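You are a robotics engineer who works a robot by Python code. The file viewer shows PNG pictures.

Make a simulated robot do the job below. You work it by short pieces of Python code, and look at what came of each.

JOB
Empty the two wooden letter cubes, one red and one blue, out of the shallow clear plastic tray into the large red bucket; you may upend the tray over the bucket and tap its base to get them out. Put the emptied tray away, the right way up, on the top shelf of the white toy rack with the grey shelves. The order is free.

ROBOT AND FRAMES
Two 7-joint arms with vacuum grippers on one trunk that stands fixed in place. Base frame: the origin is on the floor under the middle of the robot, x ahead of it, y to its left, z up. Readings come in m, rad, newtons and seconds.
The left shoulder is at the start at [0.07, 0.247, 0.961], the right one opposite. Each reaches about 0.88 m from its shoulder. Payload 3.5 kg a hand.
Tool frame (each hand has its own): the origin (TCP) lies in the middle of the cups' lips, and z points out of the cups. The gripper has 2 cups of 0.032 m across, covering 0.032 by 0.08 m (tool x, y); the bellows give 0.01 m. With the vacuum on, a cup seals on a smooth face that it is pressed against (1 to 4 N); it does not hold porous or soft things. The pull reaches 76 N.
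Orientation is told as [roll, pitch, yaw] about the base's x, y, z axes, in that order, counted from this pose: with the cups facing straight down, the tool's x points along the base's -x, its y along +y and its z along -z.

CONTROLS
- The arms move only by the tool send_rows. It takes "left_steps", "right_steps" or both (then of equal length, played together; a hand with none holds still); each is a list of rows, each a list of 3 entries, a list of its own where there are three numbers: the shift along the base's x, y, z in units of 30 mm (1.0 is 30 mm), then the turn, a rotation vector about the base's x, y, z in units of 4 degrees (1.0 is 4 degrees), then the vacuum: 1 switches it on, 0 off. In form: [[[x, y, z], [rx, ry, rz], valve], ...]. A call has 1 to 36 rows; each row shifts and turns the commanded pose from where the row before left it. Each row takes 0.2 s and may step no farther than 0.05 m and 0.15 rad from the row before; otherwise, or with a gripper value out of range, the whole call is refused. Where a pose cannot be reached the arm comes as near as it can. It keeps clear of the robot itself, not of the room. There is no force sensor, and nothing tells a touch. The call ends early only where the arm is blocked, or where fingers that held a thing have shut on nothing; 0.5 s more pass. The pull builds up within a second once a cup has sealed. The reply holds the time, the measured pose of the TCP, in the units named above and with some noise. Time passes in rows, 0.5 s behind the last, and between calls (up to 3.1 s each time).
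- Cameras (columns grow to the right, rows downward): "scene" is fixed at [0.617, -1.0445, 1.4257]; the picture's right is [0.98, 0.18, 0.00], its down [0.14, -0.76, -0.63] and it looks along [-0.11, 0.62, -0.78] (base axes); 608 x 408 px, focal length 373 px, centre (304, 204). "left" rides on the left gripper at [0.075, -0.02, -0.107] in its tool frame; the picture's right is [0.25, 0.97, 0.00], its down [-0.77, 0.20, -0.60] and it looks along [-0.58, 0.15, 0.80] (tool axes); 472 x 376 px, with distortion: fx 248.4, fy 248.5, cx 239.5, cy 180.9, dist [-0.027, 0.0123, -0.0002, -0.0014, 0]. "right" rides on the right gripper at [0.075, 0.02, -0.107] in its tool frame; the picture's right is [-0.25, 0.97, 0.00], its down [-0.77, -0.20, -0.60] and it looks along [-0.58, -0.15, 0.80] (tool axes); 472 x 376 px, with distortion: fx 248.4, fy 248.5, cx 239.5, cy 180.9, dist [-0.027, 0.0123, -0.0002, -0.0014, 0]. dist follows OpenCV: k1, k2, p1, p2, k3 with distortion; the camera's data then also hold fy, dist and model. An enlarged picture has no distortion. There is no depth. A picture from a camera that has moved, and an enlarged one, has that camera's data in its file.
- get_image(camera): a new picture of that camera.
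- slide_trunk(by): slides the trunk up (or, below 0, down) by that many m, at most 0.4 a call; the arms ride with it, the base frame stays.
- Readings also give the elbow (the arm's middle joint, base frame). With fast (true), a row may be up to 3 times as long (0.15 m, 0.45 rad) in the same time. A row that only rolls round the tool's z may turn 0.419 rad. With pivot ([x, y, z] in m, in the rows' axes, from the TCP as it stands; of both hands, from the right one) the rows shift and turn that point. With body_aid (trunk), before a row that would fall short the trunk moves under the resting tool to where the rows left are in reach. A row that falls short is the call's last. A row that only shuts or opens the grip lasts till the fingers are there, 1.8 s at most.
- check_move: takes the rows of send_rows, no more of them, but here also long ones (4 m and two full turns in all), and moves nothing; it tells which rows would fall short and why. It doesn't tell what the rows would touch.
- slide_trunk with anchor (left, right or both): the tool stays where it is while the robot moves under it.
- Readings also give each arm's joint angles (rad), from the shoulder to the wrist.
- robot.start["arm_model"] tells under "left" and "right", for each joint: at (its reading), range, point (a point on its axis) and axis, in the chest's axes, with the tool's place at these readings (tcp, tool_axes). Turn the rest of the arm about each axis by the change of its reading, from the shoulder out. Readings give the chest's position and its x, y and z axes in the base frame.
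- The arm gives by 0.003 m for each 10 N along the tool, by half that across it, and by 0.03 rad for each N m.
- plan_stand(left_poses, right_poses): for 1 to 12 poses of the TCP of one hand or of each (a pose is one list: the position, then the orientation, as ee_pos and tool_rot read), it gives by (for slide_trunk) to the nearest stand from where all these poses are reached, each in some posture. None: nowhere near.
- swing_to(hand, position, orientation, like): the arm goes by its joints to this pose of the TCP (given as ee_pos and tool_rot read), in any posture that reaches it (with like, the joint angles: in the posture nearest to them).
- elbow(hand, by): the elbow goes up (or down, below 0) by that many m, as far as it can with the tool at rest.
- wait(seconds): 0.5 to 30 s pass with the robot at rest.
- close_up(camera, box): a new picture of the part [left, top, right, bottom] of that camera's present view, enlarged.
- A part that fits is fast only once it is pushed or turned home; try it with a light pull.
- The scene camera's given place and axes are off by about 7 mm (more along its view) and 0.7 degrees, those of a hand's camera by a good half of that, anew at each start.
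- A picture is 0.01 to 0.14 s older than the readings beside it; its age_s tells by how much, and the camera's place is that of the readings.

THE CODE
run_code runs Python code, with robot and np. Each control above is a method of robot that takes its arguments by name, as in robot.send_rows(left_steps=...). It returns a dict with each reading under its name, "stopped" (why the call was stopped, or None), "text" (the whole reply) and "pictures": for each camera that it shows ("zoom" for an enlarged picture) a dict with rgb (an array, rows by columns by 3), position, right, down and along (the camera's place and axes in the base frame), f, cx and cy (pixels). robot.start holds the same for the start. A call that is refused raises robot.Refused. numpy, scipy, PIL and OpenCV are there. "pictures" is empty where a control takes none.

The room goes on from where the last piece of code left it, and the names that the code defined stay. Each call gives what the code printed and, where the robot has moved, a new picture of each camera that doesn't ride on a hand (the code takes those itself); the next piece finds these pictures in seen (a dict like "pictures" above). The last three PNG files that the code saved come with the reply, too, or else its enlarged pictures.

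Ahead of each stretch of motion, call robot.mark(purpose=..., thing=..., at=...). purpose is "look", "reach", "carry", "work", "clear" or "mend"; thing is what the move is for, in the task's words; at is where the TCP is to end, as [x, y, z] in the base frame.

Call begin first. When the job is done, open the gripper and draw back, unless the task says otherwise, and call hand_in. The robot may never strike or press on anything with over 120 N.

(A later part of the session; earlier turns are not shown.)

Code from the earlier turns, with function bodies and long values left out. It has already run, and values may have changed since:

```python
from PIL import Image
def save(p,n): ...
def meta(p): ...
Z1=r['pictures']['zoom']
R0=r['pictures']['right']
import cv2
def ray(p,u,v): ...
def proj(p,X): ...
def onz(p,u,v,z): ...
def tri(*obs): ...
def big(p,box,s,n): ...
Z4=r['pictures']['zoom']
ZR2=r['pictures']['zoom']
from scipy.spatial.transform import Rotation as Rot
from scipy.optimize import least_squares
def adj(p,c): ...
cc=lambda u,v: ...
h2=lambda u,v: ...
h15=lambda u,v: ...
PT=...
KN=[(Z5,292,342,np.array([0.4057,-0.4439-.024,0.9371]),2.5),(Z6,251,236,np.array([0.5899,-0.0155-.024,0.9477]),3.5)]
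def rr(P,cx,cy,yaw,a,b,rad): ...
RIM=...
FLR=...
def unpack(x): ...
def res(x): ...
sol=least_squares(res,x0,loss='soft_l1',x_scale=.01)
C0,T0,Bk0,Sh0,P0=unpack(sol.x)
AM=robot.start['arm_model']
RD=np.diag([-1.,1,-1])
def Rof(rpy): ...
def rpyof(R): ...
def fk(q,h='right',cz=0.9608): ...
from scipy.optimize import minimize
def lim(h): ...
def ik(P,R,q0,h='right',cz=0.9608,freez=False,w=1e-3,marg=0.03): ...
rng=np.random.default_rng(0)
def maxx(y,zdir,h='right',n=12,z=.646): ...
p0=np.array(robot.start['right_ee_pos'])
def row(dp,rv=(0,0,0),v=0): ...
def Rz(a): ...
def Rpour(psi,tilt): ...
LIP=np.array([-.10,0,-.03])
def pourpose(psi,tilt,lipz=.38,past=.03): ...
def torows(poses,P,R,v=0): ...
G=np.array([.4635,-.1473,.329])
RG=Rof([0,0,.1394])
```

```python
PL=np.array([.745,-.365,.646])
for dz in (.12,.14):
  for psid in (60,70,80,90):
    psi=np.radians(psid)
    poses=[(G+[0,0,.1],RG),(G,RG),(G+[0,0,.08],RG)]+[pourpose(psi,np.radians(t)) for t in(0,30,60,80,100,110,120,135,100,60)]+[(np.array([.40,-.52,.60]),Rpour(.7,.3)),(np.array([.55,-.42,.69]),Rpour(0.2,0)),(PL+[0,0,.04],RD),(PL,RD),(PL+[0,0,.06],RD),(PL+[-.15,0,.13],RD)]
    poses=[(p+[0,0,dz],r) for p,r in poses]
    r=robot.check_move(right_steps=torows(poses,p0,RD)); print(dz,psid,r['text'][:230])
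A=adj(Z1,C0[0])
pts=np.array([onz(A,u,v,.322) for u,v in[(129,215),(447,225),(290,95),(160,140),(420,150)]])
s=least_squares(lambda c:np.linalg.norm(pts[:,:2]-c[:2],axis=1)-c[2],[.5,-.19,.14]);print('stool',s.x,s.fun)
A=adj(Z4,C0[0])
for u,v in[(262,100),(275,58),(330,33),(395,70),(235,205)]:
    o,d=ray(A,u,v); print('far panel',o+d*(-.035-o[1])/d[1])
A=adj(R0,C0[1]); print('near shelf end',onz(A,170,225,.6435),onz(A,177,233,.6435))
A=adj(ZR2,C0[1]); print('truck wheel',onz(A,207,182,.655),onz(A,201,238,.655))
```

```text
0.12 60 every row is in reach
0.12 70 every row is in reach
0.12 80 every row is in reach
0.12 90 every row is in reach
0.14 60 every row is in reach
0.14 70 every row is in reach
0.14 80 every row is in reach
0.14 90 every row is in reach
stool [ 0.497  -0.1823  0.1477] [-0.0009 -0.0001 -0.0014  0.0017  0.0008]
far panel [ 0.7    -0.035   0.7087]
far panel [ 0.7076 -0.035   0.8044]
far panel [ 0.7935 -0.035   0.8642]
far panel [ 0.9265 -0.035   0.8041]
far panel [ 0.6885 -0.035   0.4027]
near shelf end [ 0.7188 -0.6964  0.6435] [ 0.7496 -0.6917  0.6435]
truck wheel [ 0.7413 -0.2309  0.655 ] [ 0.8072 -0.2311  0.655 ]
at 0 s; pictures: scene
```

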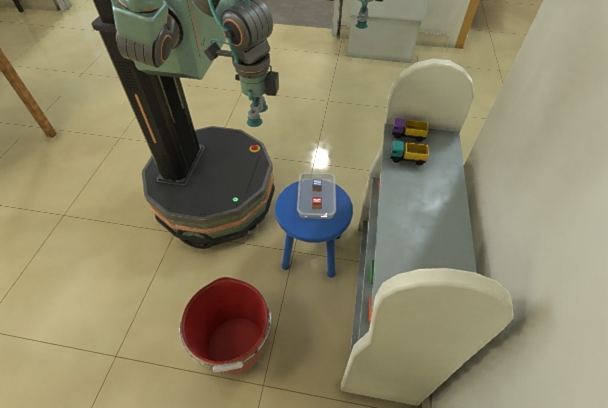

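```python
from scipy.interpolate import CubicSpline, PchipInterpolator
from math import comb
def ease(n,a=.25):
    t=np.linspace(0,1,2001); v=np.minimum(1,np.minimum(t,1-t)/a); v=v*v*(3-2*v)*.85+.15*v**.5; s=np.cumsum(v); s=(s-s[0])/(s[-1]-s[0])
    return np.interp(np.arange(1,n+1)/n,t,s)
def bez(c,s):
    c=np.array(c,float); n=len(c)-1; return sum(comb(n,i)*s**i*(1-s)**(n-i)*c[i] for i in range(n+1))
def show(r): print({k:r[k] for k in r if k.startswith('right') or k in('stopped','time_s','chest position')})
def go(poses,v,**kw):
    global CP,CR,last
    rows=torows(poses,CP,CR,v)
    last=robot.send_rows(right_steps=rows,**kw); print(last['text'])
    if last['stopped'] is None: CP,CR=poses[-1]
    else: CP,CR=np.array(last['right_ee_pos']),Rof(last['right_tool_rot'])
    return last
PRE=np.array([G[0],G[1],.415])
robot.mark(purpose='reach',thing='shallow clear plastic tray',at=[float(a) for a in G])
last=robot.slide_trunk(by=-.13); print(last['text'])
CP,CR=np.array(last['right_ee_pos']),RD.copy()
ctrl=[CP,CP*[0,0,0]+[.44,-.27,.70],PRE+[0,0,.15],PRE]
poses=[(bez(ctrl,s),Rof([0,0,.1394*s])) for s in ease(16)]
print(max(np.linalg.norm(r[0])*.03 for r in torows(poses,CP,CR)))
print(robot.check_move(right_steps=torows(poses,CP,CR))['text'])
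go(poses,0)
R1=robot.get_image(camera='right')['pictures']['right']; R1['cam']=1; big(R1,(0,0,472,376),2,'a.png')
```

```text
time_s: 2.1
left_ee_pos: [0.5904, -0.0136, 0.8183]
left_tool_rot: [0.001, 0.001, 0.0]
left_joint angles: [2.457, -0.267, 0.522, 1.152, 0.443, -1.244, 0.143]
left_elbow: [0.3063, 0.1332, 1.0766]
right_ee_pos: [0.4065, -0.4429, 0.8074]
right_tool_rot: [0.001, 0.001, -0.001]
right_joint angles: [2.899, 0.012, -0.644, 2.009, -0.223, -0.918, -0.452]
right_elbow: [0.1782, -0.2715, 1.1681]
trunk travel left (down, up): [-0.327, 0.513]
chest position: [0.0012, -0.0003, 0.8319]
chest axes: [[1.0, 0.0, 0.0], [0.0, 1.0, 0.0001], [0.0, -0.0001, 1.0]]
0.04718899341575186
every row is in reach
time_s: 5.7
left_ee_pos: [0.5894, -0.0152, 0.8178]
left_tool_rot: [0.001, 0.001, 0.0]
left_joint angles: [2.457, -0.269, 0.522, 1.15, 0.443, -1.246, 0.143]
left_elbow: [0.3063, 0.1332, 1.0766]
right_ee_pos: [0.4622, -0.1489, 0.4153]
right_tool_rot: [-0.001, -0.002, 0.133]
right_joint angles: [1.962, -0.202, 0.119, 1.862, 0.033, -0.089, 0.096]
right_elbow: [0.4047, -0.1682, 0.9341]
right joints allow a turn about the tool's z of: [3.316, -1.222]
trunk travel left (down, up): [-0.327, 0.513]
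chest position: [-0.0004, -0.0004, 0.8309]
chest axes: [[1.0, 0.0, -0.0002], [0.0, 1.0, 0.0001], [0.0002, -0.0001, 1.0]]
at 6 s; pictures: scene, a.png
```

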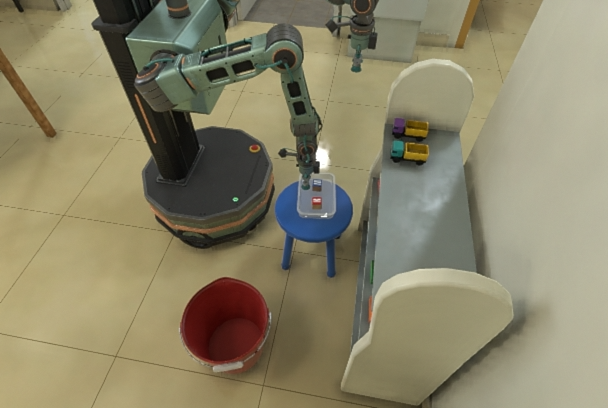

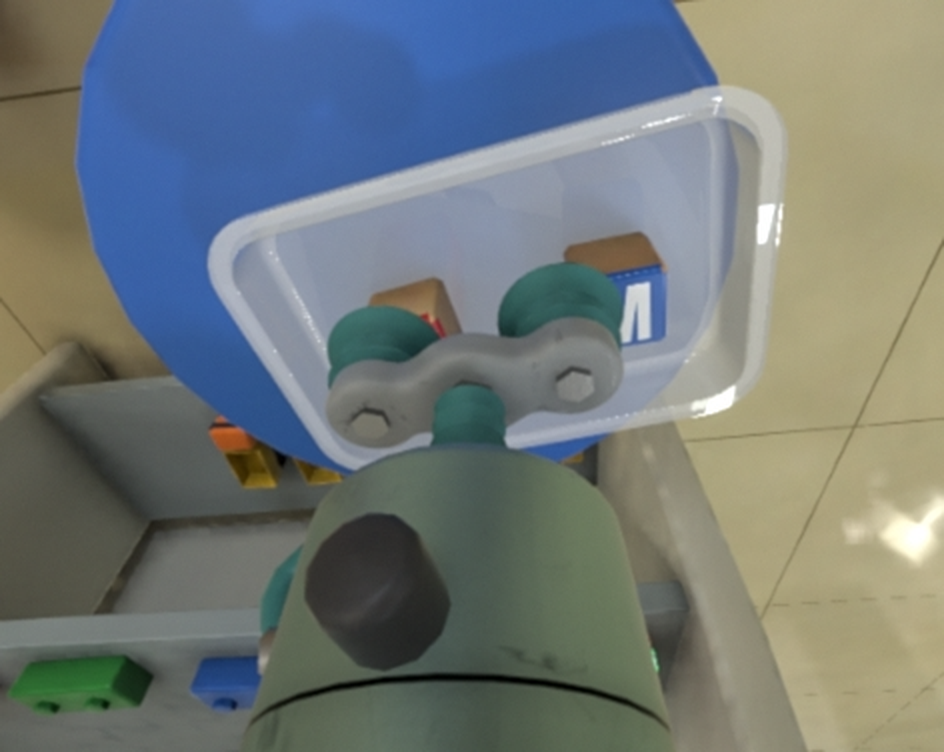

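```python
st1=dict(last)
r=robot.close_up(camera='scene',box=[284,158,352,226]); Z8=r['pictures']['zoom']; Z8['cam']=0; print(meta(Z8)); big(Z8,(130,0,450,380),3,'a.png')
r=robot.close_up(camera='right',box=[155,100,345,235]); ZR6=r['pictures']['zoom']; ZR6['cam']=1; print(meta(ZR6)); big(ZR6,(0,0,472,376),2,'b.png')
print(meta(R1)); print(r['text'])
r=robot.close_up(camera='scene',box=[255,95,365,205]); save(r['pictures']['zoom'],'c.png')
```

```text
{'position': array([ 0.617 , -1.0445,  1.4257]), 'right': array([0.9838, 0.1794, 0.    ]), 'down': array([ 0.1395, -0.7647, -0.6291]), 'along': array([-0.1129,  0.6189, -0.7774]), 'f': 2237.8, 'cx': 220.0, 'cy': 276.0, 'age_s': 0.036, 'cam': 0}
{'position': array([ 0.3867, -0.1399,  0.5221]), 'right': array([0.1231, 0.9924, 0.0008]), 'down': array([ 0.7896, -0.0984,  0.6057]), 'along': array([ 0.6012, -0.0739, -0.7957]), 'f': 613.1, 'cx': 209.1, 'cy': 221.5, 'age_s': 0.027, 'cam': 1}
{'position': array([ 0.3867, -0.1399,  0.5221]), 'right': array([0.1231, 0.9924, 0.0008]), 'down': array([ 0.7896, -0.0984,  0.6057]), 'along': array([ 0.6012, -0.0739, -0.7957]), 'f': 248.4, 'cx': 239.5, 'cy': 180.9, 'fy': 248.5, 'dist': array([-0.027 ,  0.0123, -0.0002, -0.0014,  0.    ]), 'model': 'radial', 'age_s': 0.027, 'cam': 1}
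2.47 times; it has an f, cx and cy of its own
at 6 s; pictures: a.png, b.png, c.png
```

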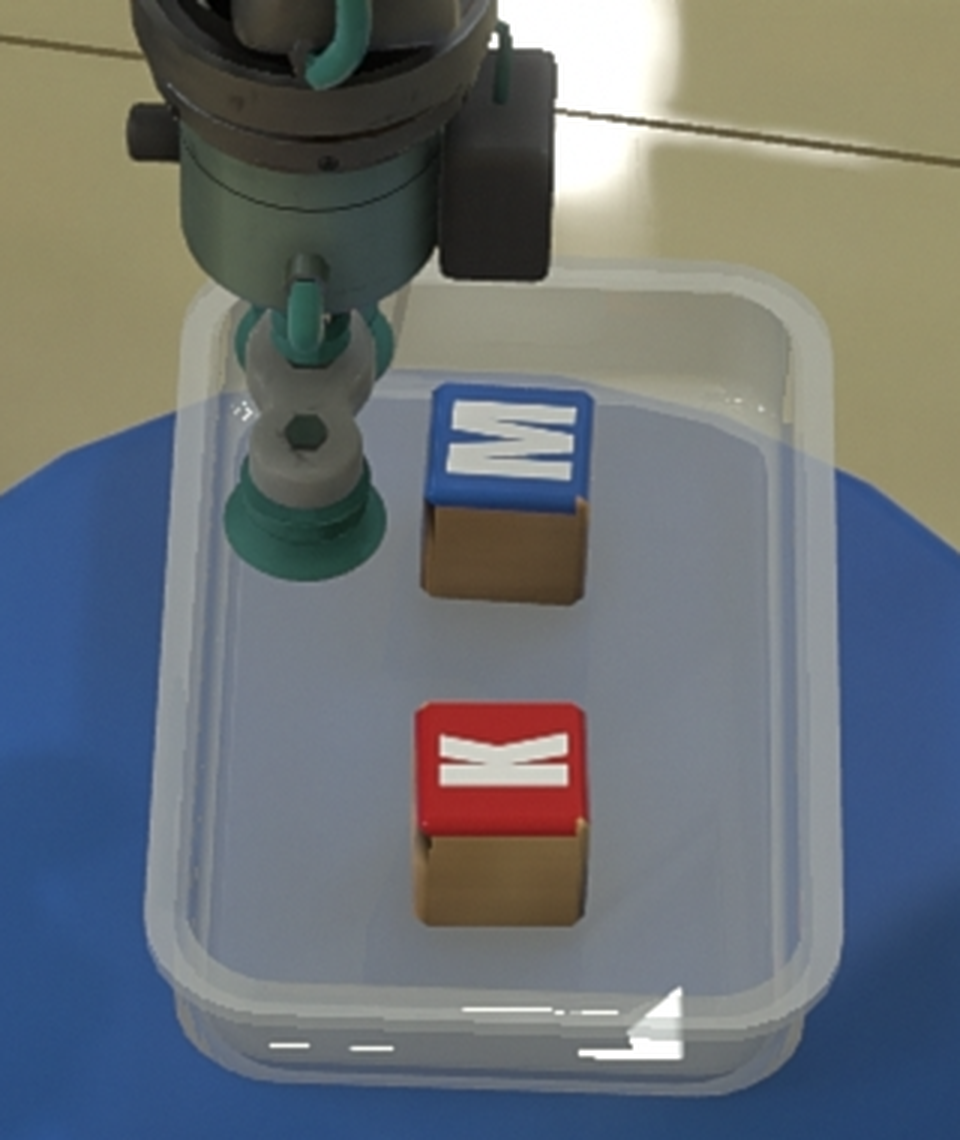

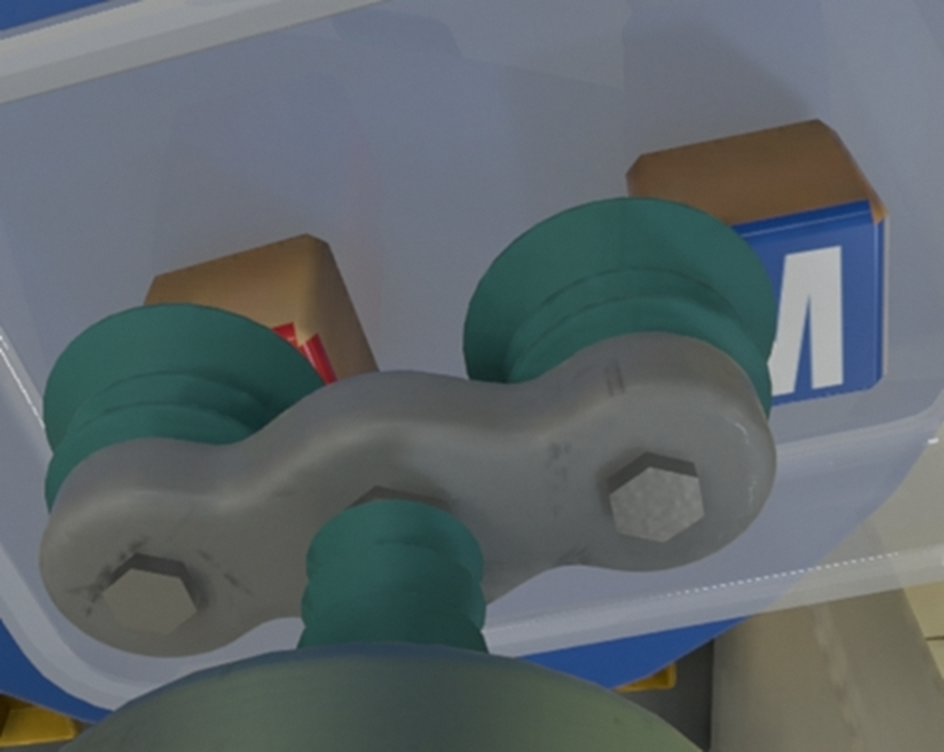

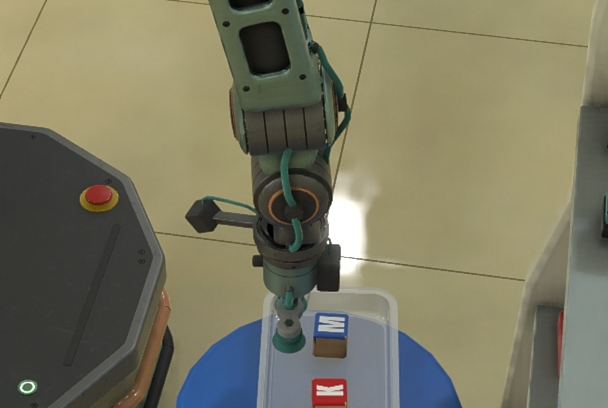

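```python
c8=lambda u,v:(130+(u+.5)/3-.5,(v+.5)/3-.5)
Pm=np.array([0.4626,-0.1485,0.4152]); Rm=Rof([-0.001,-0.002,0.133])
KN+= [(Z8,*c8(305.5,519),Pm+Rm@[0,-.024,0],1.0),(Z8,*c8(315,344),Pm+Rm@[0,.024,0],1.5)]
PT['M0'].append((ZR6,*h2(840,246),2)); PT['M1'].append((ZR6,*h2(842,384),2))
RIM+=[(R1,*h2(*q)) for q in [(209,262),(238,219),(400,169),(600,115),(720,86),(770,102),(788,150),(775,290),(760,378),(715,413),(580,435),(270,385),(320,458)]]
FLR+=[(R1,*h2(*q)) for q in [(710,150),(712,250),(285,250),(320,315)]]
CUP=[(ZR6,*h2(*q),.024) for q in [(464,335),(485,272),(550,216),(630,197),(710,214),(765,270),(777,315)]]+[(ZR6,*h2(*q),-.024) for q in [(43,405),(65,350),(110,317),(175,304),(250,320),(310,363)]]
# tool pose that belongs to ZR6's camera data
Bt=np.array([[-0.25,0.97,0],[-0.77,-0.20,-0.60],[-0.58,-0.15,0.80]]).T
Pz=ZR6['position']-Rm@[.075,.02,-.107]; print(Pz)
def res2(x):
    C=unpack(x)[0]; A=adj(ZR6,C[1])
    e=[(np.linalg.norm((onz(A,u,v,Pz[2])-(Pz+Rm@[0,y,0]))[:2])-.016)/.001 for p,u,v,y in CUP]
    return np.r_[res(x),e]
sol=least_squares(res2,sol.x,loss='soft_l1',x_scale=.01)
sd=np.sqrt(np.diag(np.linalg.inv(sol.jac.T@sol.jac)))
for a,b in zip(unpack(sol.x),unpack(sd)): print(a,'\n +-',b if b.ndim==1 else b[0])
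print(np.sqrt(np.mean(sol.fun**2)),np.abs(sol.fun).max(),sol.fun[-13:])
C1,T1,Bk1,Sh1,P1=unpack(sol.x)
def loc(P): return Rz(-T1[2])@(P-[T1[0],T1[1],0])
A=adj(Z8,C1[0]); B=adj(ZR6,C1[1]); zt=P1[:8,2].mean()
print('cube sides',[loc(onz(A,*c8(*q),zt-.002)) for q in[(416,715),(415,825),(424,495),(431,395),(587,715),(588,820)]])
print('cube feet',[loc(onz(B,*h2(*q),T1[10])) for q in[(155,277),(307,234),(641,156),(819,119)]])
print('tcp',loc(Pm),loc(CP))
for p,u,v,X,s in KN: print(proj(adj(p,C1[0]),X)-[u,v])
```

```text
[ 0.4639 -0.1499  0.4153]
[[-0.0085  0.0001 -0.0074 -0.007   0.0069  0.0013]
 [ 0.0013  0.0031 -0.0019 -0.0066  0.0019 -0.0016]
 [ 0.0006 -0.0001  0.0035 -0.      0.0012 -0.0011]] 
 +- [0.0025 0.0021 0.0025 0.0016 0.0018 0.0026]
[ 0.5029 -0.1418  0.1384  0.0711  0.1066  0.0259  0.3559  0.0577  0.0915
  0.0169  0.3249] 
 +- [0.0005 0.0007 0.0041 0.0003 0.0004 0.0012 0.001  0.0007 0.0017 0.0028
 0.0025]
[ 0.2839 -0.6406  0.1399  0.2605  0.1017  0.0081] 
 +- [0.0016 0.0011 0.0008 0.0031 0.0016 0.0055]
[0.704  0.9414 0.0049 0.642 ] 
 +- [0.0014 0.0021 0.0048 0.0018]
[[ 0.4838 -0.0867  0.3623]
 [ 0.5094 -0.0842  0.3621]
 [ 0.512  -0.1036  0.3604]
 [ 0.4858 -0.1066  0.3602]
 [ 0.4957 -0.1796  0.3628]
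 [ 0.5214 -0.1742  0.3619]
 [ 0.5238 -0.1875  0.3617]
 [ 0.4977 -0.1922  0.3616]
 [ 0.7068 -0.0464  0.6411]
 [ 0.9417 -0.0465  0.6409]
 [ 0.8277 -0.1798  0.6868]
 [ 0.8278 -0.2215  0.6877]] 
 +- [0.0006 0.0008 0.0012]
0.7003485334583617 3.2939074290598094 [ 0.3663  0.2991  0.1938  0.0658  0.1789  0.3162  0.6688  0.6243  0.2571
  0.0528 -0.0614 -0.1384 -0.0099]
cube sides [array([-0.0173, -0.0289,  0.3596]), array([-0.0169, -0.0581,  0.3596]), array([-0.017 ,  0.0318,  0.3596]), array([-0.0162,  0.0605,  0.3596]), array([ 0.018 , -0.0275,  0.3596]), array([ 0.0185, -0.0554,  0.3596])]
cube feet [array([-0.0143, -0.0581,  0.3249]), array([-0.0155, -0.0279,  0.3249]), array([-0.015 ,  0.0333,  0.3249]), array([-0.0139,  0.0639,  0.3249])]
tcp [-0.0408 -0.0011  0.4152] [-0.0398 -0.      0.415 ]
[[-0.2167 -0.3232]]
[[-0.832  -3.3078]]
[[-0.2313  0.4574]]
[[-0.367   0.2623]]
at 6 s; pictures: none, as the robot has not moved
```

```python
G=np.array([T1[0],T1[1],0])+Rz(T1[2])@[-.0368,0,.323]; print(G)
robot.mark(purpose='reach',thing='shallow clear plastic tray',at=[float(a) for a in G])
zs=[.403,.380,.357,.340,.331,.326,.323]; fr=[.5,1,1,1,1,1,1]
poses=[(np.r_[CP[:2]+(G[:2]-CP[:2])*f,z],RG) for z,f in zip(zs,fr)]
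rows=torows(poses,CP,CR,0)
for r_ in rows[-2:]: r_[2]=1
last=robot.send_rows(right_steps=rows); print(last['text']); CP,CR=poses[-1]
r=robot.close_up(camera='scene',box=[284,158,352,226]); Z9=r['pictures']['zoom']; big(Z9,(130,0,450,380),2.5,'a.png')
R2=robot.get_image(camera='right')['pictures']['right']; big(R2,(0,0,472,376),2,'b.png')
```

```text
[ 0.4665 -0.1469  0.323 ]
time_s: 7.4
left_ee_pos: [0.5889, -0.015, 0.8183]
left_tool_rot: [0.001, 0.001, 0.0]
left_joint angles: [2.457, -0.269, 0.522, 1.15, 0.443, -1.246, 0.143]
left_elbow: [0.3063, 0.1332, 1.0766]
right_ee_pos: [0.4657, -0.1475, 0.3237]
right_tool_rot: [-0.002, -0.002, 0.14]
right_joint angles: [1.7, -0.209, 0.075, 1.642, 0.047, -0.054, 0.075]
right_elbow: [0.4203, -0.1678, 0.8439]
right joints allow a turn about the tool's z of: [3.491, -3.142]
trunk travel left (down, up): [-0.327, 0.513]
chest position: [-0.0009, -0.0002, 0.831]
chest axes: [[1.0, -0.0001, 0.0006], [0.0001, 1.0, -0.0002], [-0.0006, 0.0002, 1.0]]
at 7 s; pictures: scene, a.png, b.png
```

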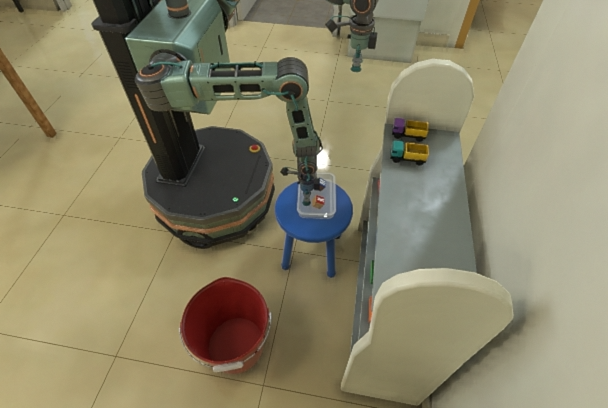

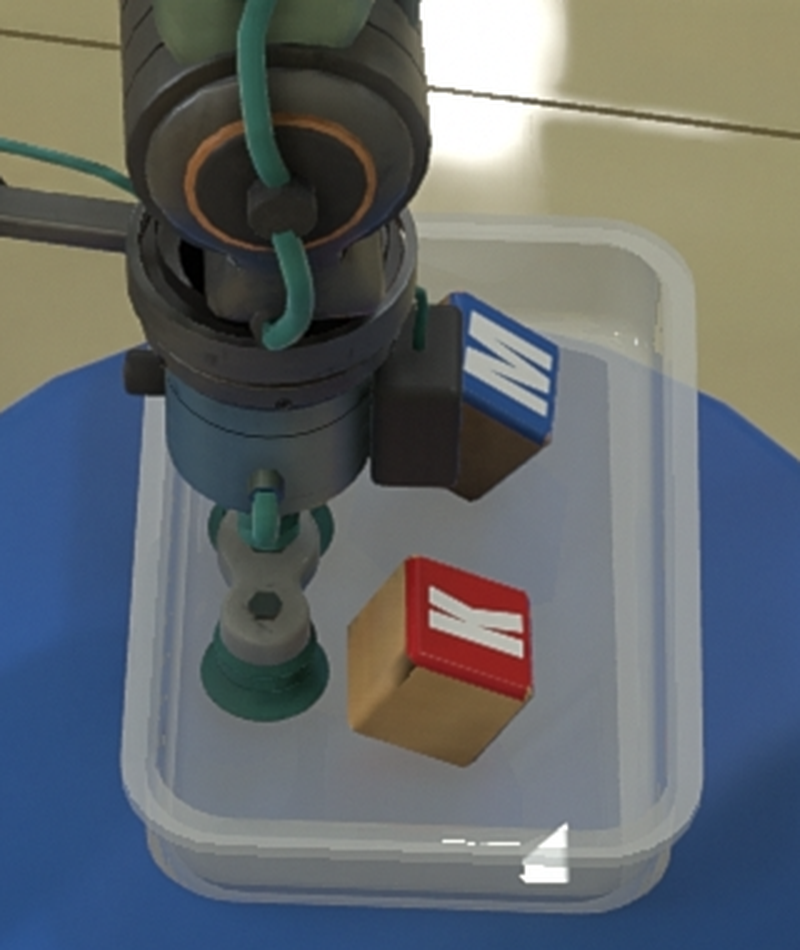

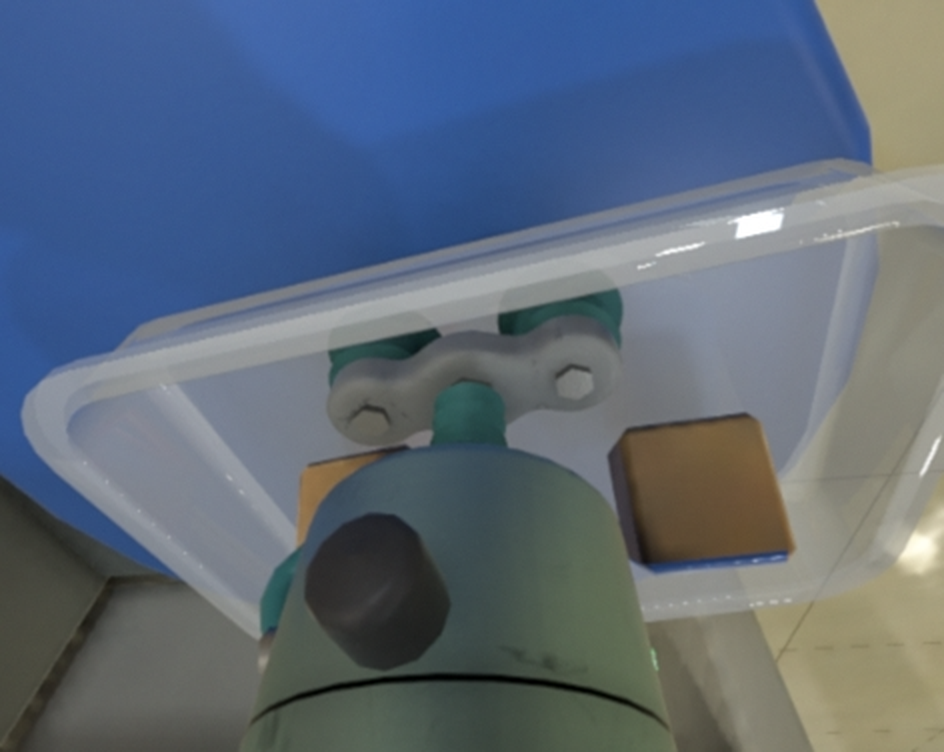

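```python
r=robot.close_up(camera='scene',box=[284,158,352,226]); Z9=r['pictures']['zoom']; big(Z9,(130,0,450,380),3,'a.png'); print(r['text'])
r=robot.get_image(camera='right'); R2=r['pictures']['right']; big(R2,(0,0,472,376),2,'b.png'); print(r['text'],meta(R2))
```

```text
6.00 times; it has an f, cx and cy of its own
taken {'position': array([ 0.3887, -0.1402,  0.4305]), 'right': array([ 0.1151,  0.9933, -0.0003]), 'down': array([ 0.7898, -0.0913,  0.6065]), 'along': array([ 0.6024, -0.0701, -0.795 ]), 'f': 248.4, 'cx': 239.5, 'cy': 180.9, 'fy': 248.5, 'dist': array([-0.027 ,  0.0123, -0.0002, -0.0014,  0.    ]), 'model': 'radial', 'age_s': 0.024}
at 7 s; pictures: a.png, b.png
```

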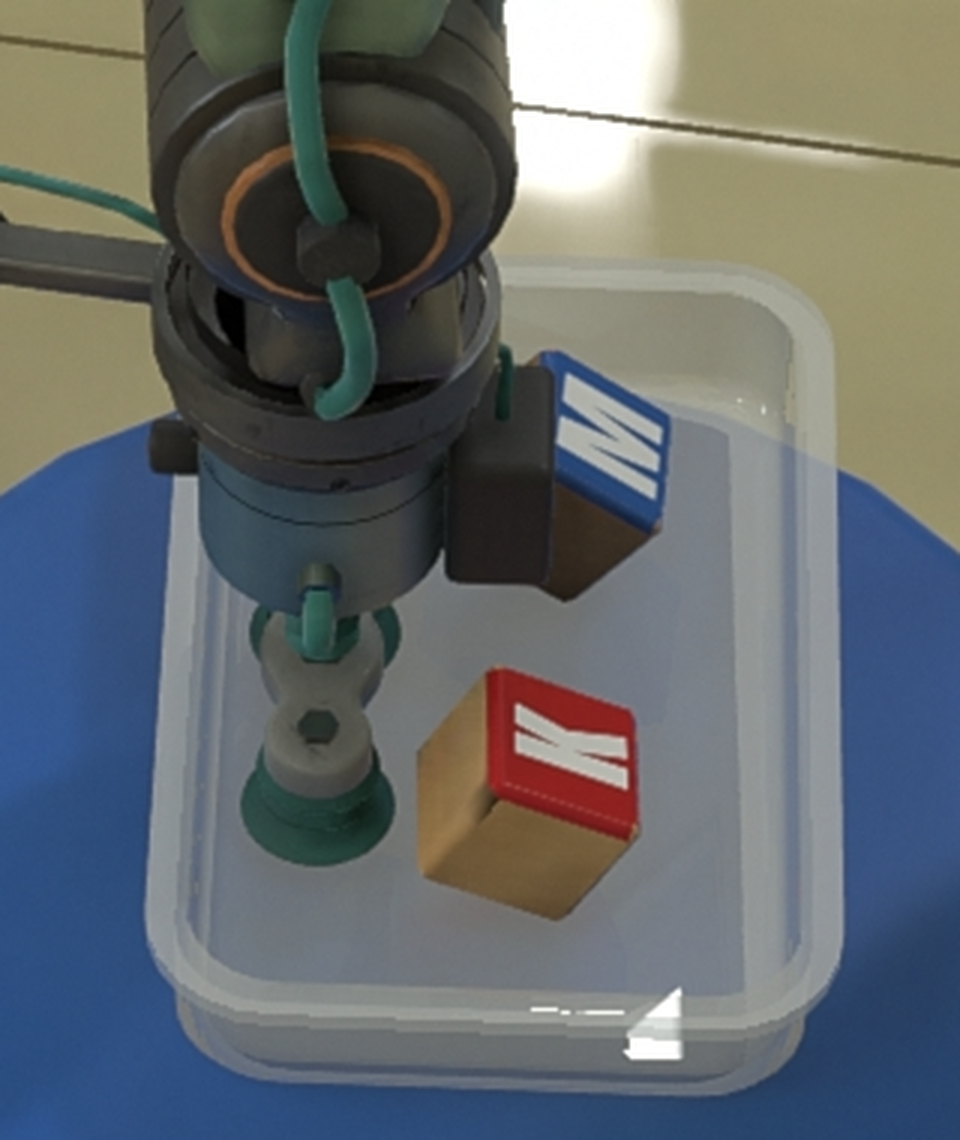

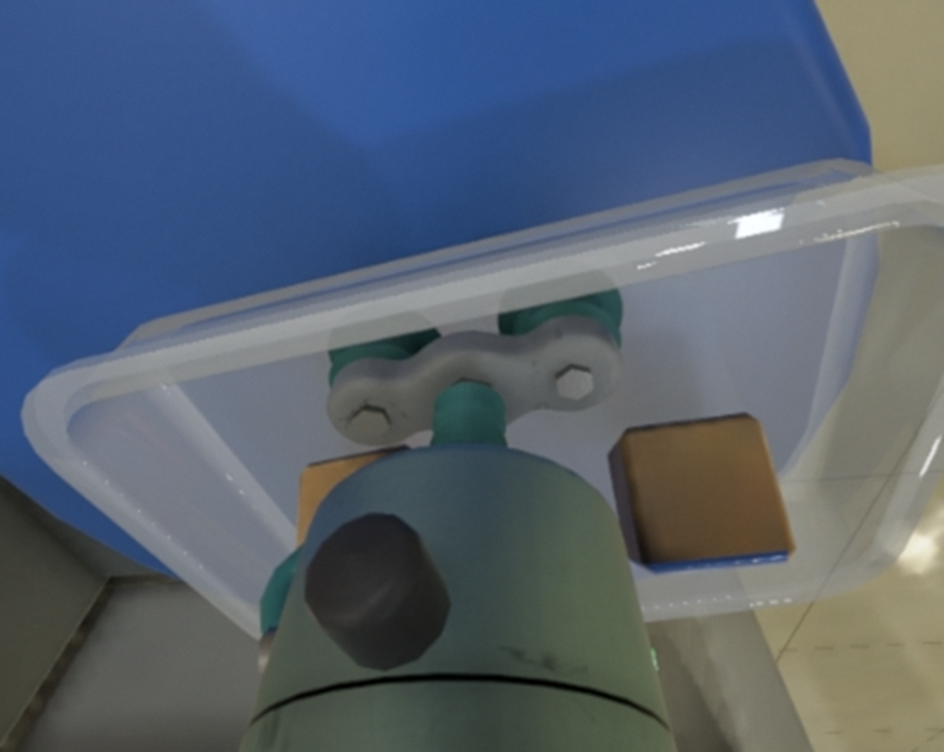

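```python
last=robot.wait(seconds=.7); show(last)
r=robot.close_up(camera='scene',box=[284,158,352,226]); Z9=r['pictures']['zoom']; big(Z9,(130,0,450,380),3,'a.png')
r=robot.get_image(camera='right'); R2=r['pictures']['right']; big(R2,(0,0,472,376),2,'b.png')
```

```text
{'stopped': None, 'time_s': 8.1, 'right_ee_pos': [0.4657, -0.1474, 0.3234], 'right_tool_rot': [-0.002, 0.0, 0.14], 'right_joint angles': [1.7, -0.209, 0.075, 1.641, 0.047, -0.058, 0.075], 'right_elbow': [0.4203, -0.1678, 0.8439], 'chest position': [-0.0007, -0.0002, 0.8309]}
at 8 s; pictures: scene, a.png, b.png
```

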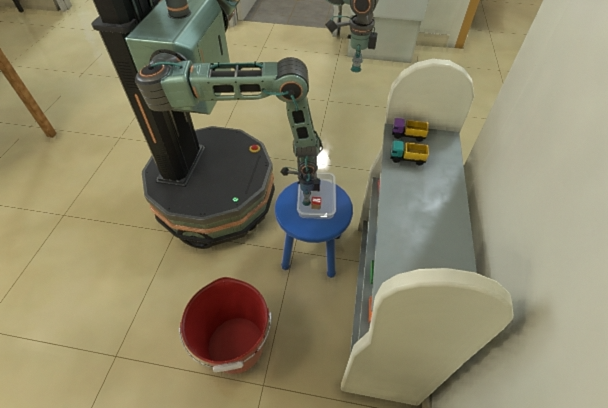

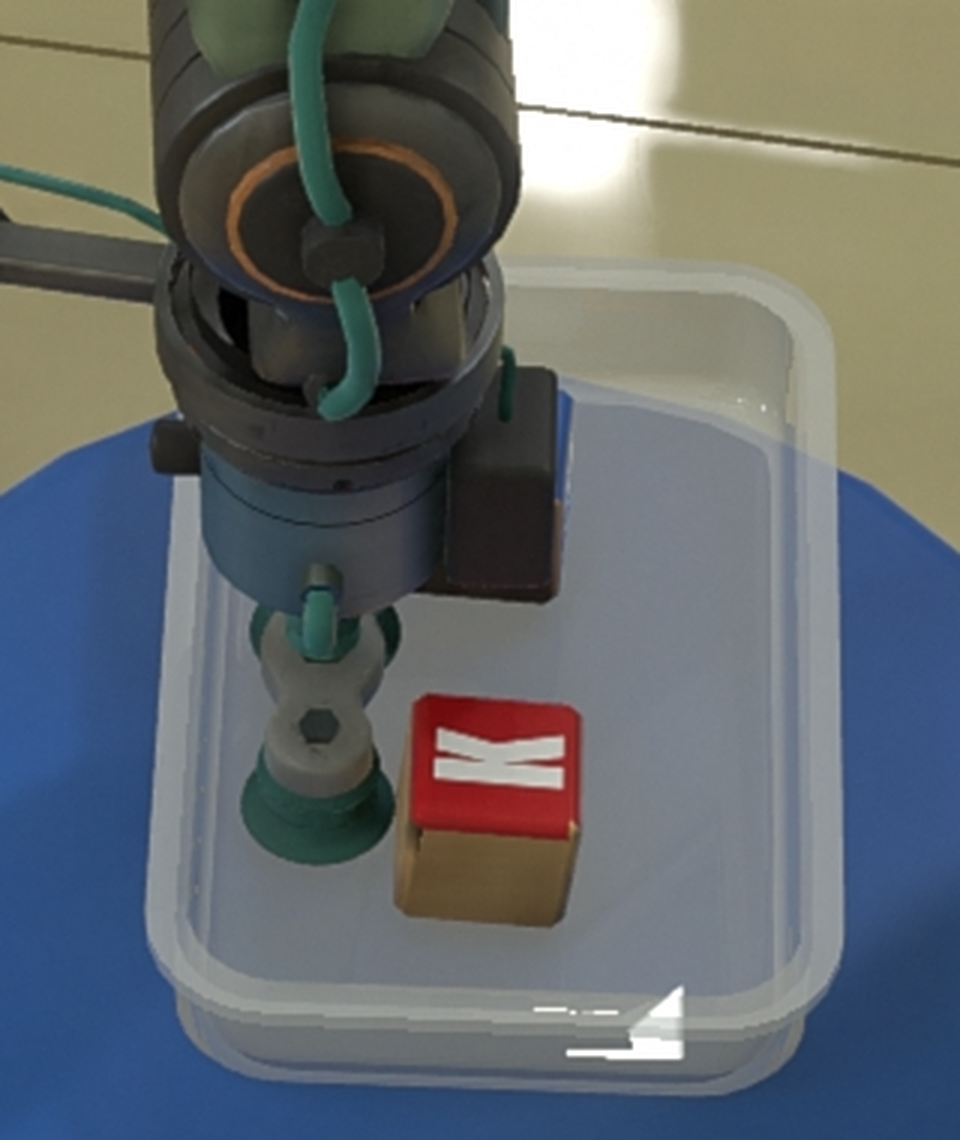

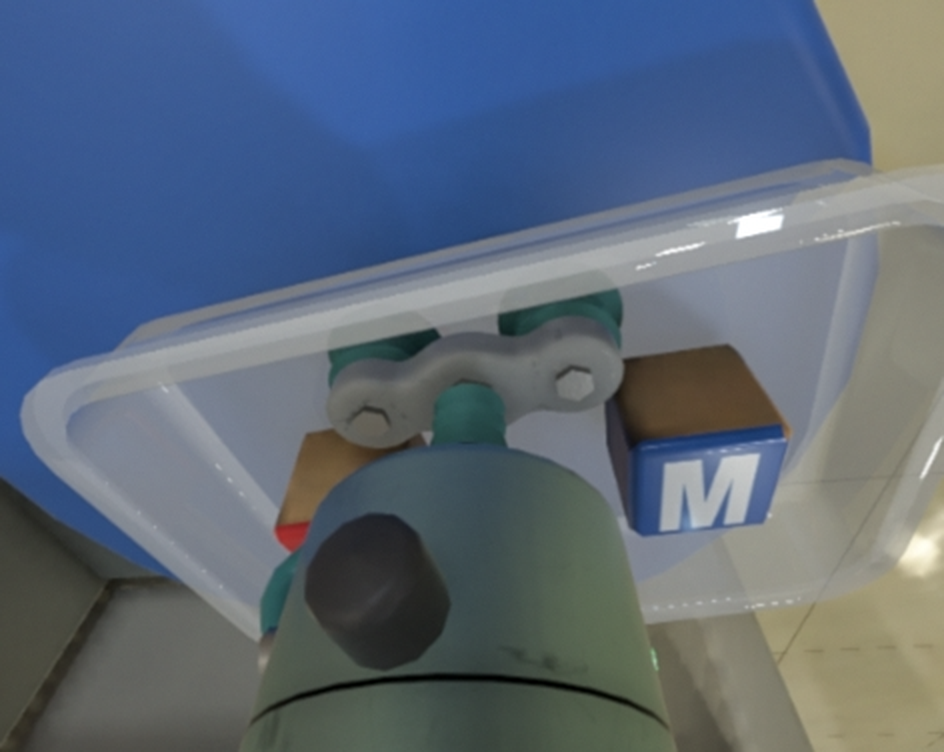

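```python
Bk0=Bk1
UP=G+[-.004,-.012,.065]
robot.mark(purpose='carry',thing='shallow clear plastic tray with the two letter cubes',at=[float(a) for a in UP])
poses=[(bez([G,G+[0,0,.04],UP],s),RG) for s in (.06,.22,.5,.8,1)]
go(poses,1)
r=robot.close_up(camera='scene',box=[270,145,365,235]); big(r['pictures']['zoom'],(100,0,500,400),2,'a.png')
r=robot.get_image(camera='right'); R3=r['pictures']['right']; big(R3,(0,0,472,376),2,'b.png')
```

```text
time_s: 9.5
left_ee_pos: [0.5893, -0.0152, 0.8178]
left_tool_rot: [0.001, 0.001, -0.001]
left_joint angles: [2.457, -0.269, 0.522, 1.15, 0.443, -1.246, 0.143]
left_elbow: [0.3073, 0.1396, 1.0753]
right_ee_pos: [0.4615, -0.159, 0.388]
right_tool_rot: [0.004, 0.004, 0.136]
right_joint angles: [1.883, -0.187, 0.093, 1.815, 0.028, -0.065, 0.068]
right_elbow: [0.4146, -0.1785, 0.9082]
right joints allow a turn about the tool's z of: [3.316, -3.142]
trunk travel left (down, up): [-0.327, 0.513]
chest position: [-0.0004, -0.0003, 0.8308]
chest axes: [[1.0, 0.0, -0.0002], [0.0, 1.0, 0.0], [0.0002, 0.0, 1.0]]
at 9 s; pictures: scene, a.png, b.png
```

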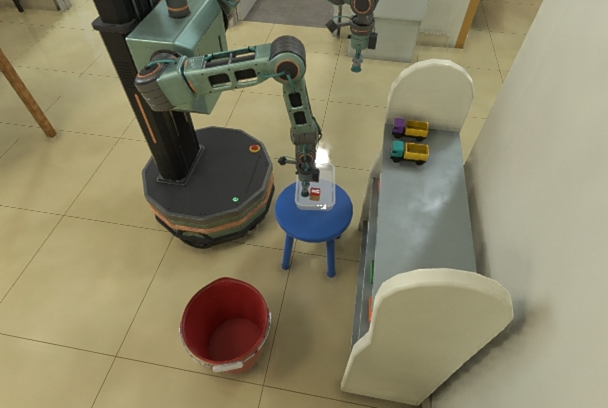

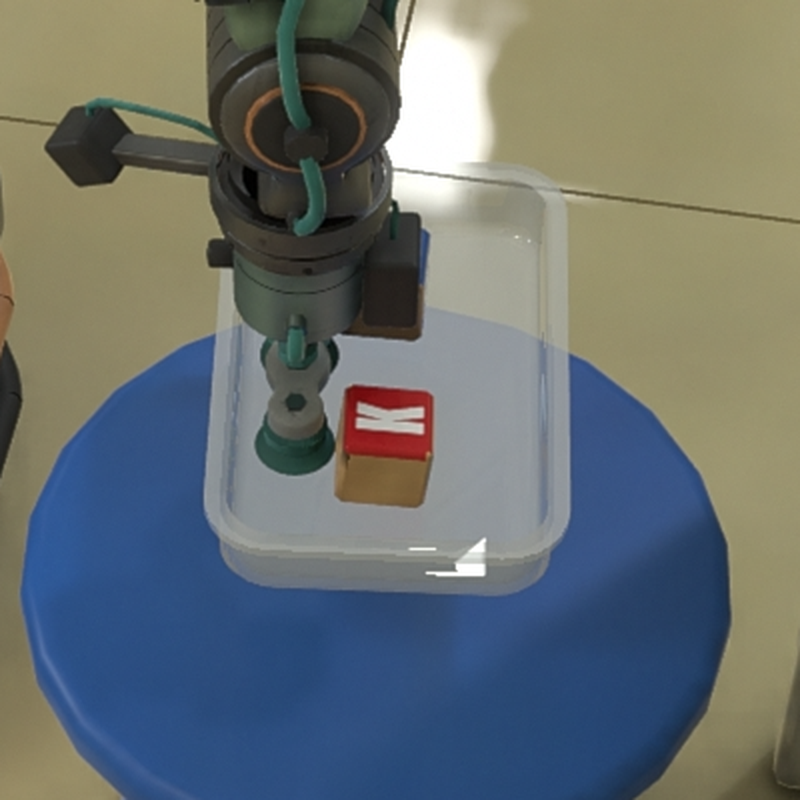

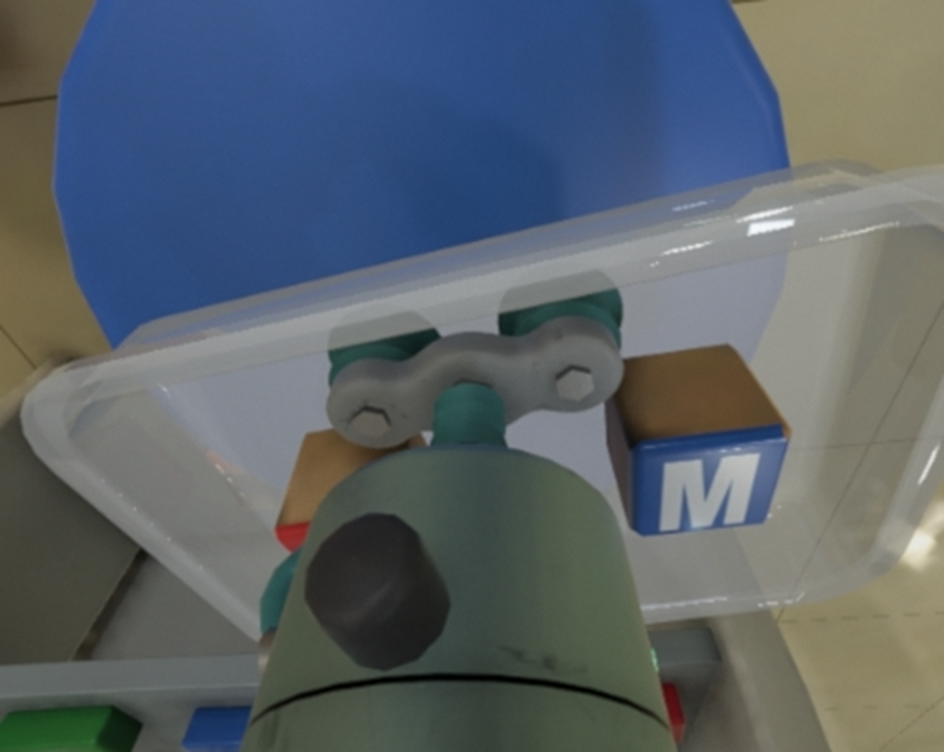

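```python
PSI=np.radians(75)
def pp(t):  # pour pose for tilt t (deg)
    return pourpose(PSI,np.radians(t),lipz=np.interp(t,[0,60,95,135],[.385,.345,.345,.38]),past=np.interp(t,[0,45,135],[0,.035,.04]))
E,RE=pp(0); print(E)
carry=[(bez([UP,UP+[-.03,-.12,.04],E+[.05,.15,.04],E],s),Rof([0,0,.1394+(PSI-.1394)*s])) for s in ease(19,.3)]
rows=torows(carry,CP,CR,1); print(max(np.linalg.norm(r[0])*.03 for r in rows))
print(robot.check_move(right_steps=torows(carry+[pp(t) for t in range(10,141,10)],CP,CR,1))['text'])
robot.mark(purpose='carry',thing='shallow clear plastic tray with the two letter cubes',at=[float(a) for a in E])
go(carry,1)
r=robot.close_up(camera='scene',box=[140,240,310,390]); save(r['pictures']['zoom'],'a.png')
r=robot.get_image(camera='right'); R4=r['pictures']['right']; big(R4,(0,0,472,376),2,'b.png')
print(robot.check_move(right_steps=torows([pp(t) for t in range(5,146,5)],CP,CR,1))['text'])
```

```text
[ 0.258  -0.7372  0.355 ]
0.052504282265062006
every row is in reach
Traceback (most recent call last):
  File "code20", line 10, in <module>
    go(carry,1)
    ~~^^^^^^^^^
  File "code13", line 13, in go
    last=robot.send_rows(right_steps=rows,**kw); print(last['text'])
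Refused: row 9 steps farther than a row can; nothing moved
at 9 s; pictures: scene
```

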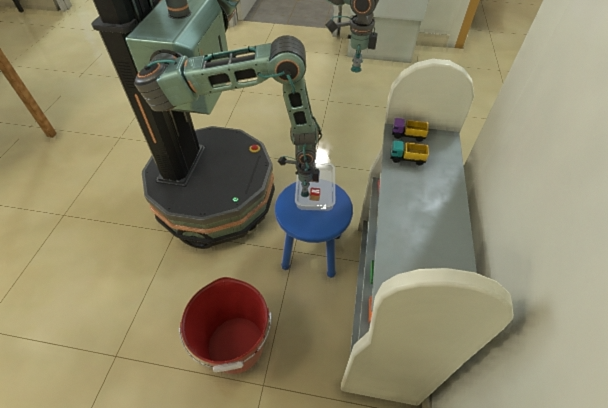

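```python
carry=[(bez([UP,UP+[-.03,-.14,.04],E+[.055,.17,.04],E],s),Rof([0,0,.1394+(PSI-.1394)*s])) for s in ease(21,.3)]
robot.mark(purpose='carry',thing='shallow clear plastic tray with the two letter cubes',at=[float(a) for a in E])
go(carry,1)
r=robot.close_up(camera='scene',box=[140,240,310,390]); save(r['pictures']['zoom'],'a.png')
r=robot.get_image(camera='right'); R4=r['pictures']['right']
def overlay(p,c,pts,n,s=2):
    im=cv2.resize(np.asarray(p['rgb']).astype('uint8'),None,fx=s,fy=s,interpolation=cv2.INTER_CUBIC)
    for u,v in proj(adj(p,c),pts): cv2.circle(im,(int((u+.5)*s),int((v+.5)*s)),2,(255,255,0),-1)
    Image.fromarray(im).save(n)
an=np.linspace(0,2*np.pi,40); circ=np.c_[Bk1[0]+.14*np.cos(an),Bk1[1]+.14*np.sin(an),0*an+Bk1[3]]
overlay(R4,C1[1],circ,'b.png')
print(robot.check_move(right_steps=torows([pp(t) for t in range(5,146,5)],CP,CR,1))['text'])
```

```text
time_s: 14.2
left_ee_pos: [0.5894, -0.015, 0.8177]
left_tool_rot: [0.001, 0.001, 0.0]
left_joint angles: [2.457, -0.269, 0.522, 1.15, 0.443, -1.246, 0.143]
left_elbow: [0.3073, 0.1396, 1.0753]
right_ee_pos: [0.2581, -0.7387, 0.3543]
right_tool_rot: [-0.002, -0.002, 1.311]
right_joint angles: [1.496, 0.895, -0.665, 1.148, -0.759, -0.267, -1.922]
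right_elbow: [0.2765, -0.5343, 0.7893]
right joints allow a turn about the tool's z of: [5.934, -1.745]
trunk travel left (down, up): [-0.327, 0.513]
chest position: [-0.0004, -0.0002, 0.8308]
chest axes: [[1.0, 0.0, -0.0002], [0.0, 1.0, -0.0001], [0.0002, 0.0001, 1.0]]
every row is in reach
at 14 s; pictures: scene, a.png, b.png
```

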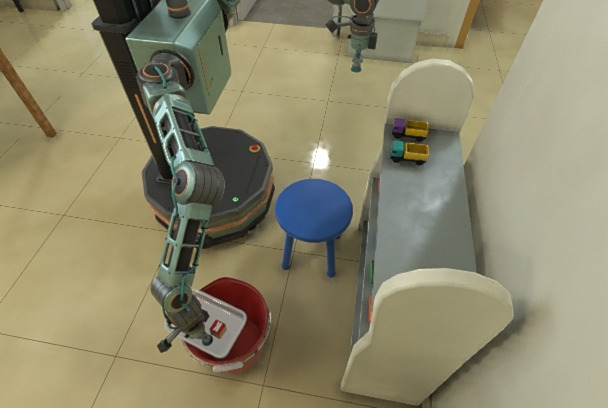

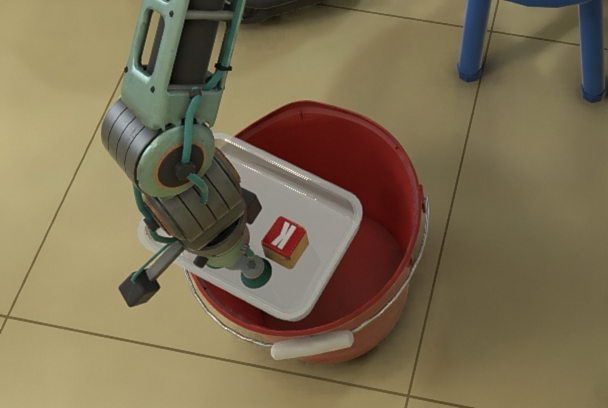

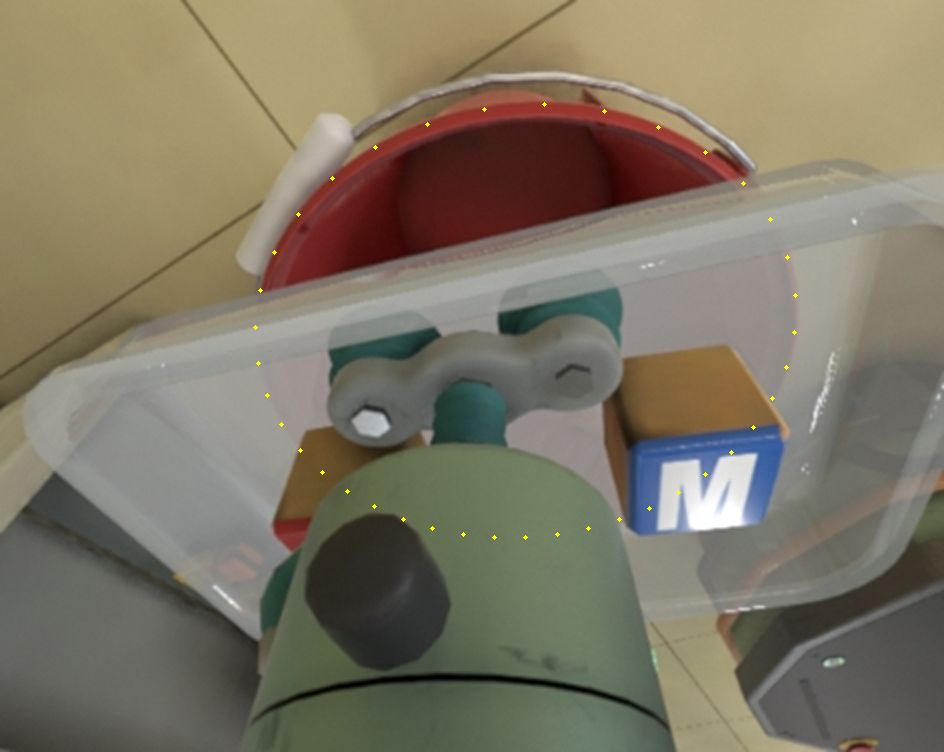

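```python
TM=122
pour=[pp(TM*s) for s in ease(24,.15)]
rows=torows(pour,CP,CR,1); print(max(np.linalg.norm(r[0])*.03 for r in rows),max(np.linalg.norm(r[1])*4 for r in rows))
robot.mark(purpose='work',thing='upend the tray over the large red bucket',at=[float(a) for a in pour[-1][0]])
go(pour+[pour[-1]],1)
r=robot.close_up(camera='scene',box=[140,230,310,390]); big(r['pictures']['zoom'],(0,0,608,408),1.5,'a.png')
r=robot.get_image(camera='right'); R5=r['pictures']['right']; big(R5,(0,0,472,376),2,'b.png')
```

```text
0.012265506909948449 5.928097822119576
time_s: 19.2
left_ee_pos: [0.5894, -0.0153, 0.8177]
left_tool_rot: [0.001, 0.001, 0.0]
left_joint angles: [2.457, -0.269, 0.522, 1.15, 0.443, -1.246, 0.143]
left_elbow: [0.3073, 0.1396, 1.0753]
right_ee_pos: [0.2807, -0.6519, 0.4656]
right_tool_rot: [-3.135, 1.01, -1.825]
right_joint angles: [0.688, -0.028, -0.953, 1.112, 1.182, -0.864, -1.351]
right_elbow: [0.2825, -0.2598, 0.543]
right joints allow a turn about the tool's z of: [4.538, -3.316]
trunk travel left (down, up): [-0.327, 0.513]
chest position: [-0.0003, -0.0006, 0.8308]
chest axes: [[1.0, 0.0, -0.0002], [0.0, 1.0, 0.0003], [0.0002, -0.0003, 1.0]]
at 20 s; pictures: scene, a.png, b.png
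```

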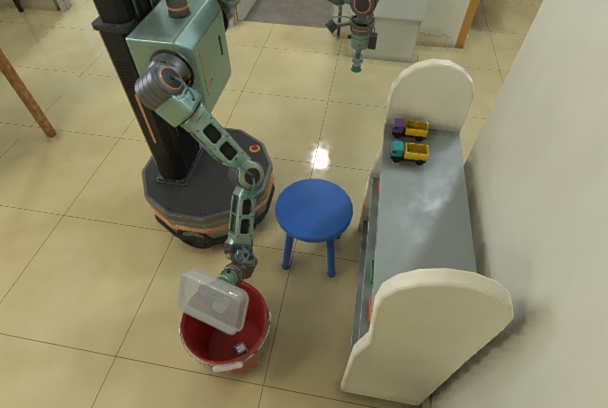

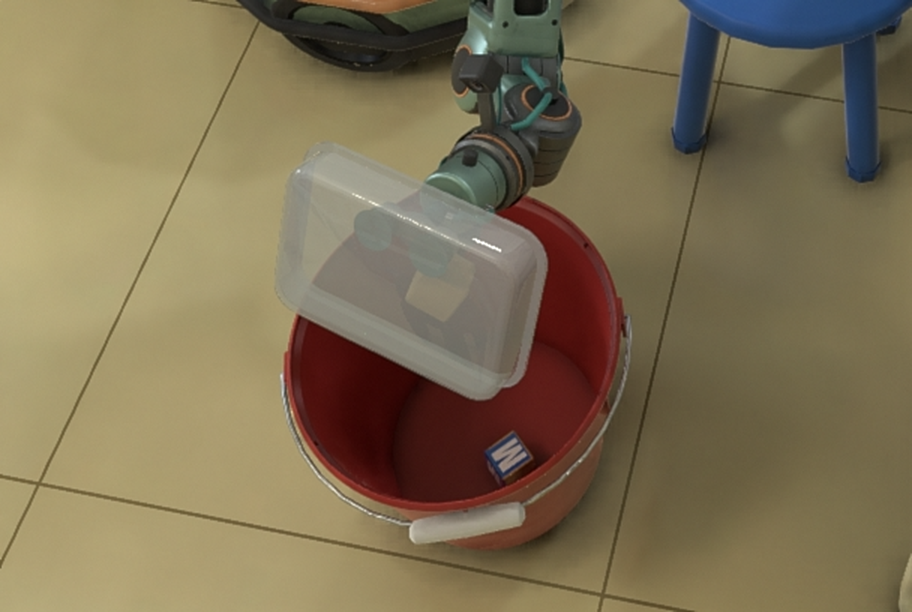

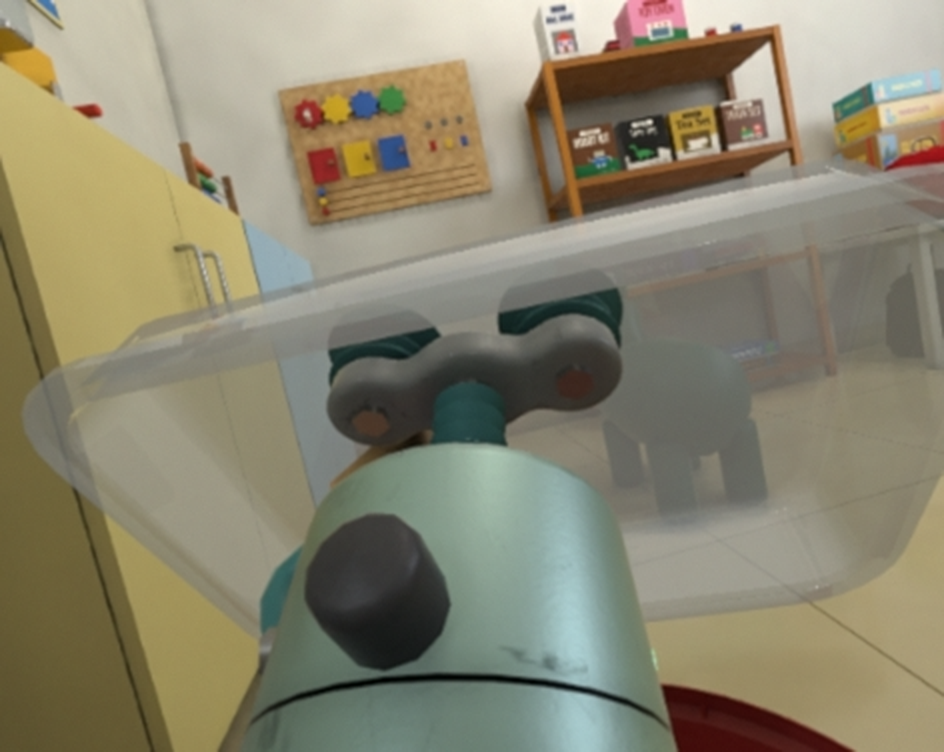

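```python
r=robot.close_up(camera='scene',box=[183,262,251,330]); Z10=r['pictures']['zoom']; big(Z10,(160,40,460,340),3,'a.png')
im=np.asarray(Z10['rgb'])[60:320,180:440].astype(float); lo,hi=np.percentile(im,[8,98]); im=np.clip((im-lo)/(hi-lo),0,1)*255
Image.fromarray(im.astype('uint8')).resize((910,910),Image.LANCZOS).save('b.png')
r=robot.close_up(camera='right',box=[135,170,245,270]); big(r['pictures']['zoom'],(0,0,472,376),2,'c.png')
```

```text
at 20 s; pictures: a.png, b.png, c.png
```

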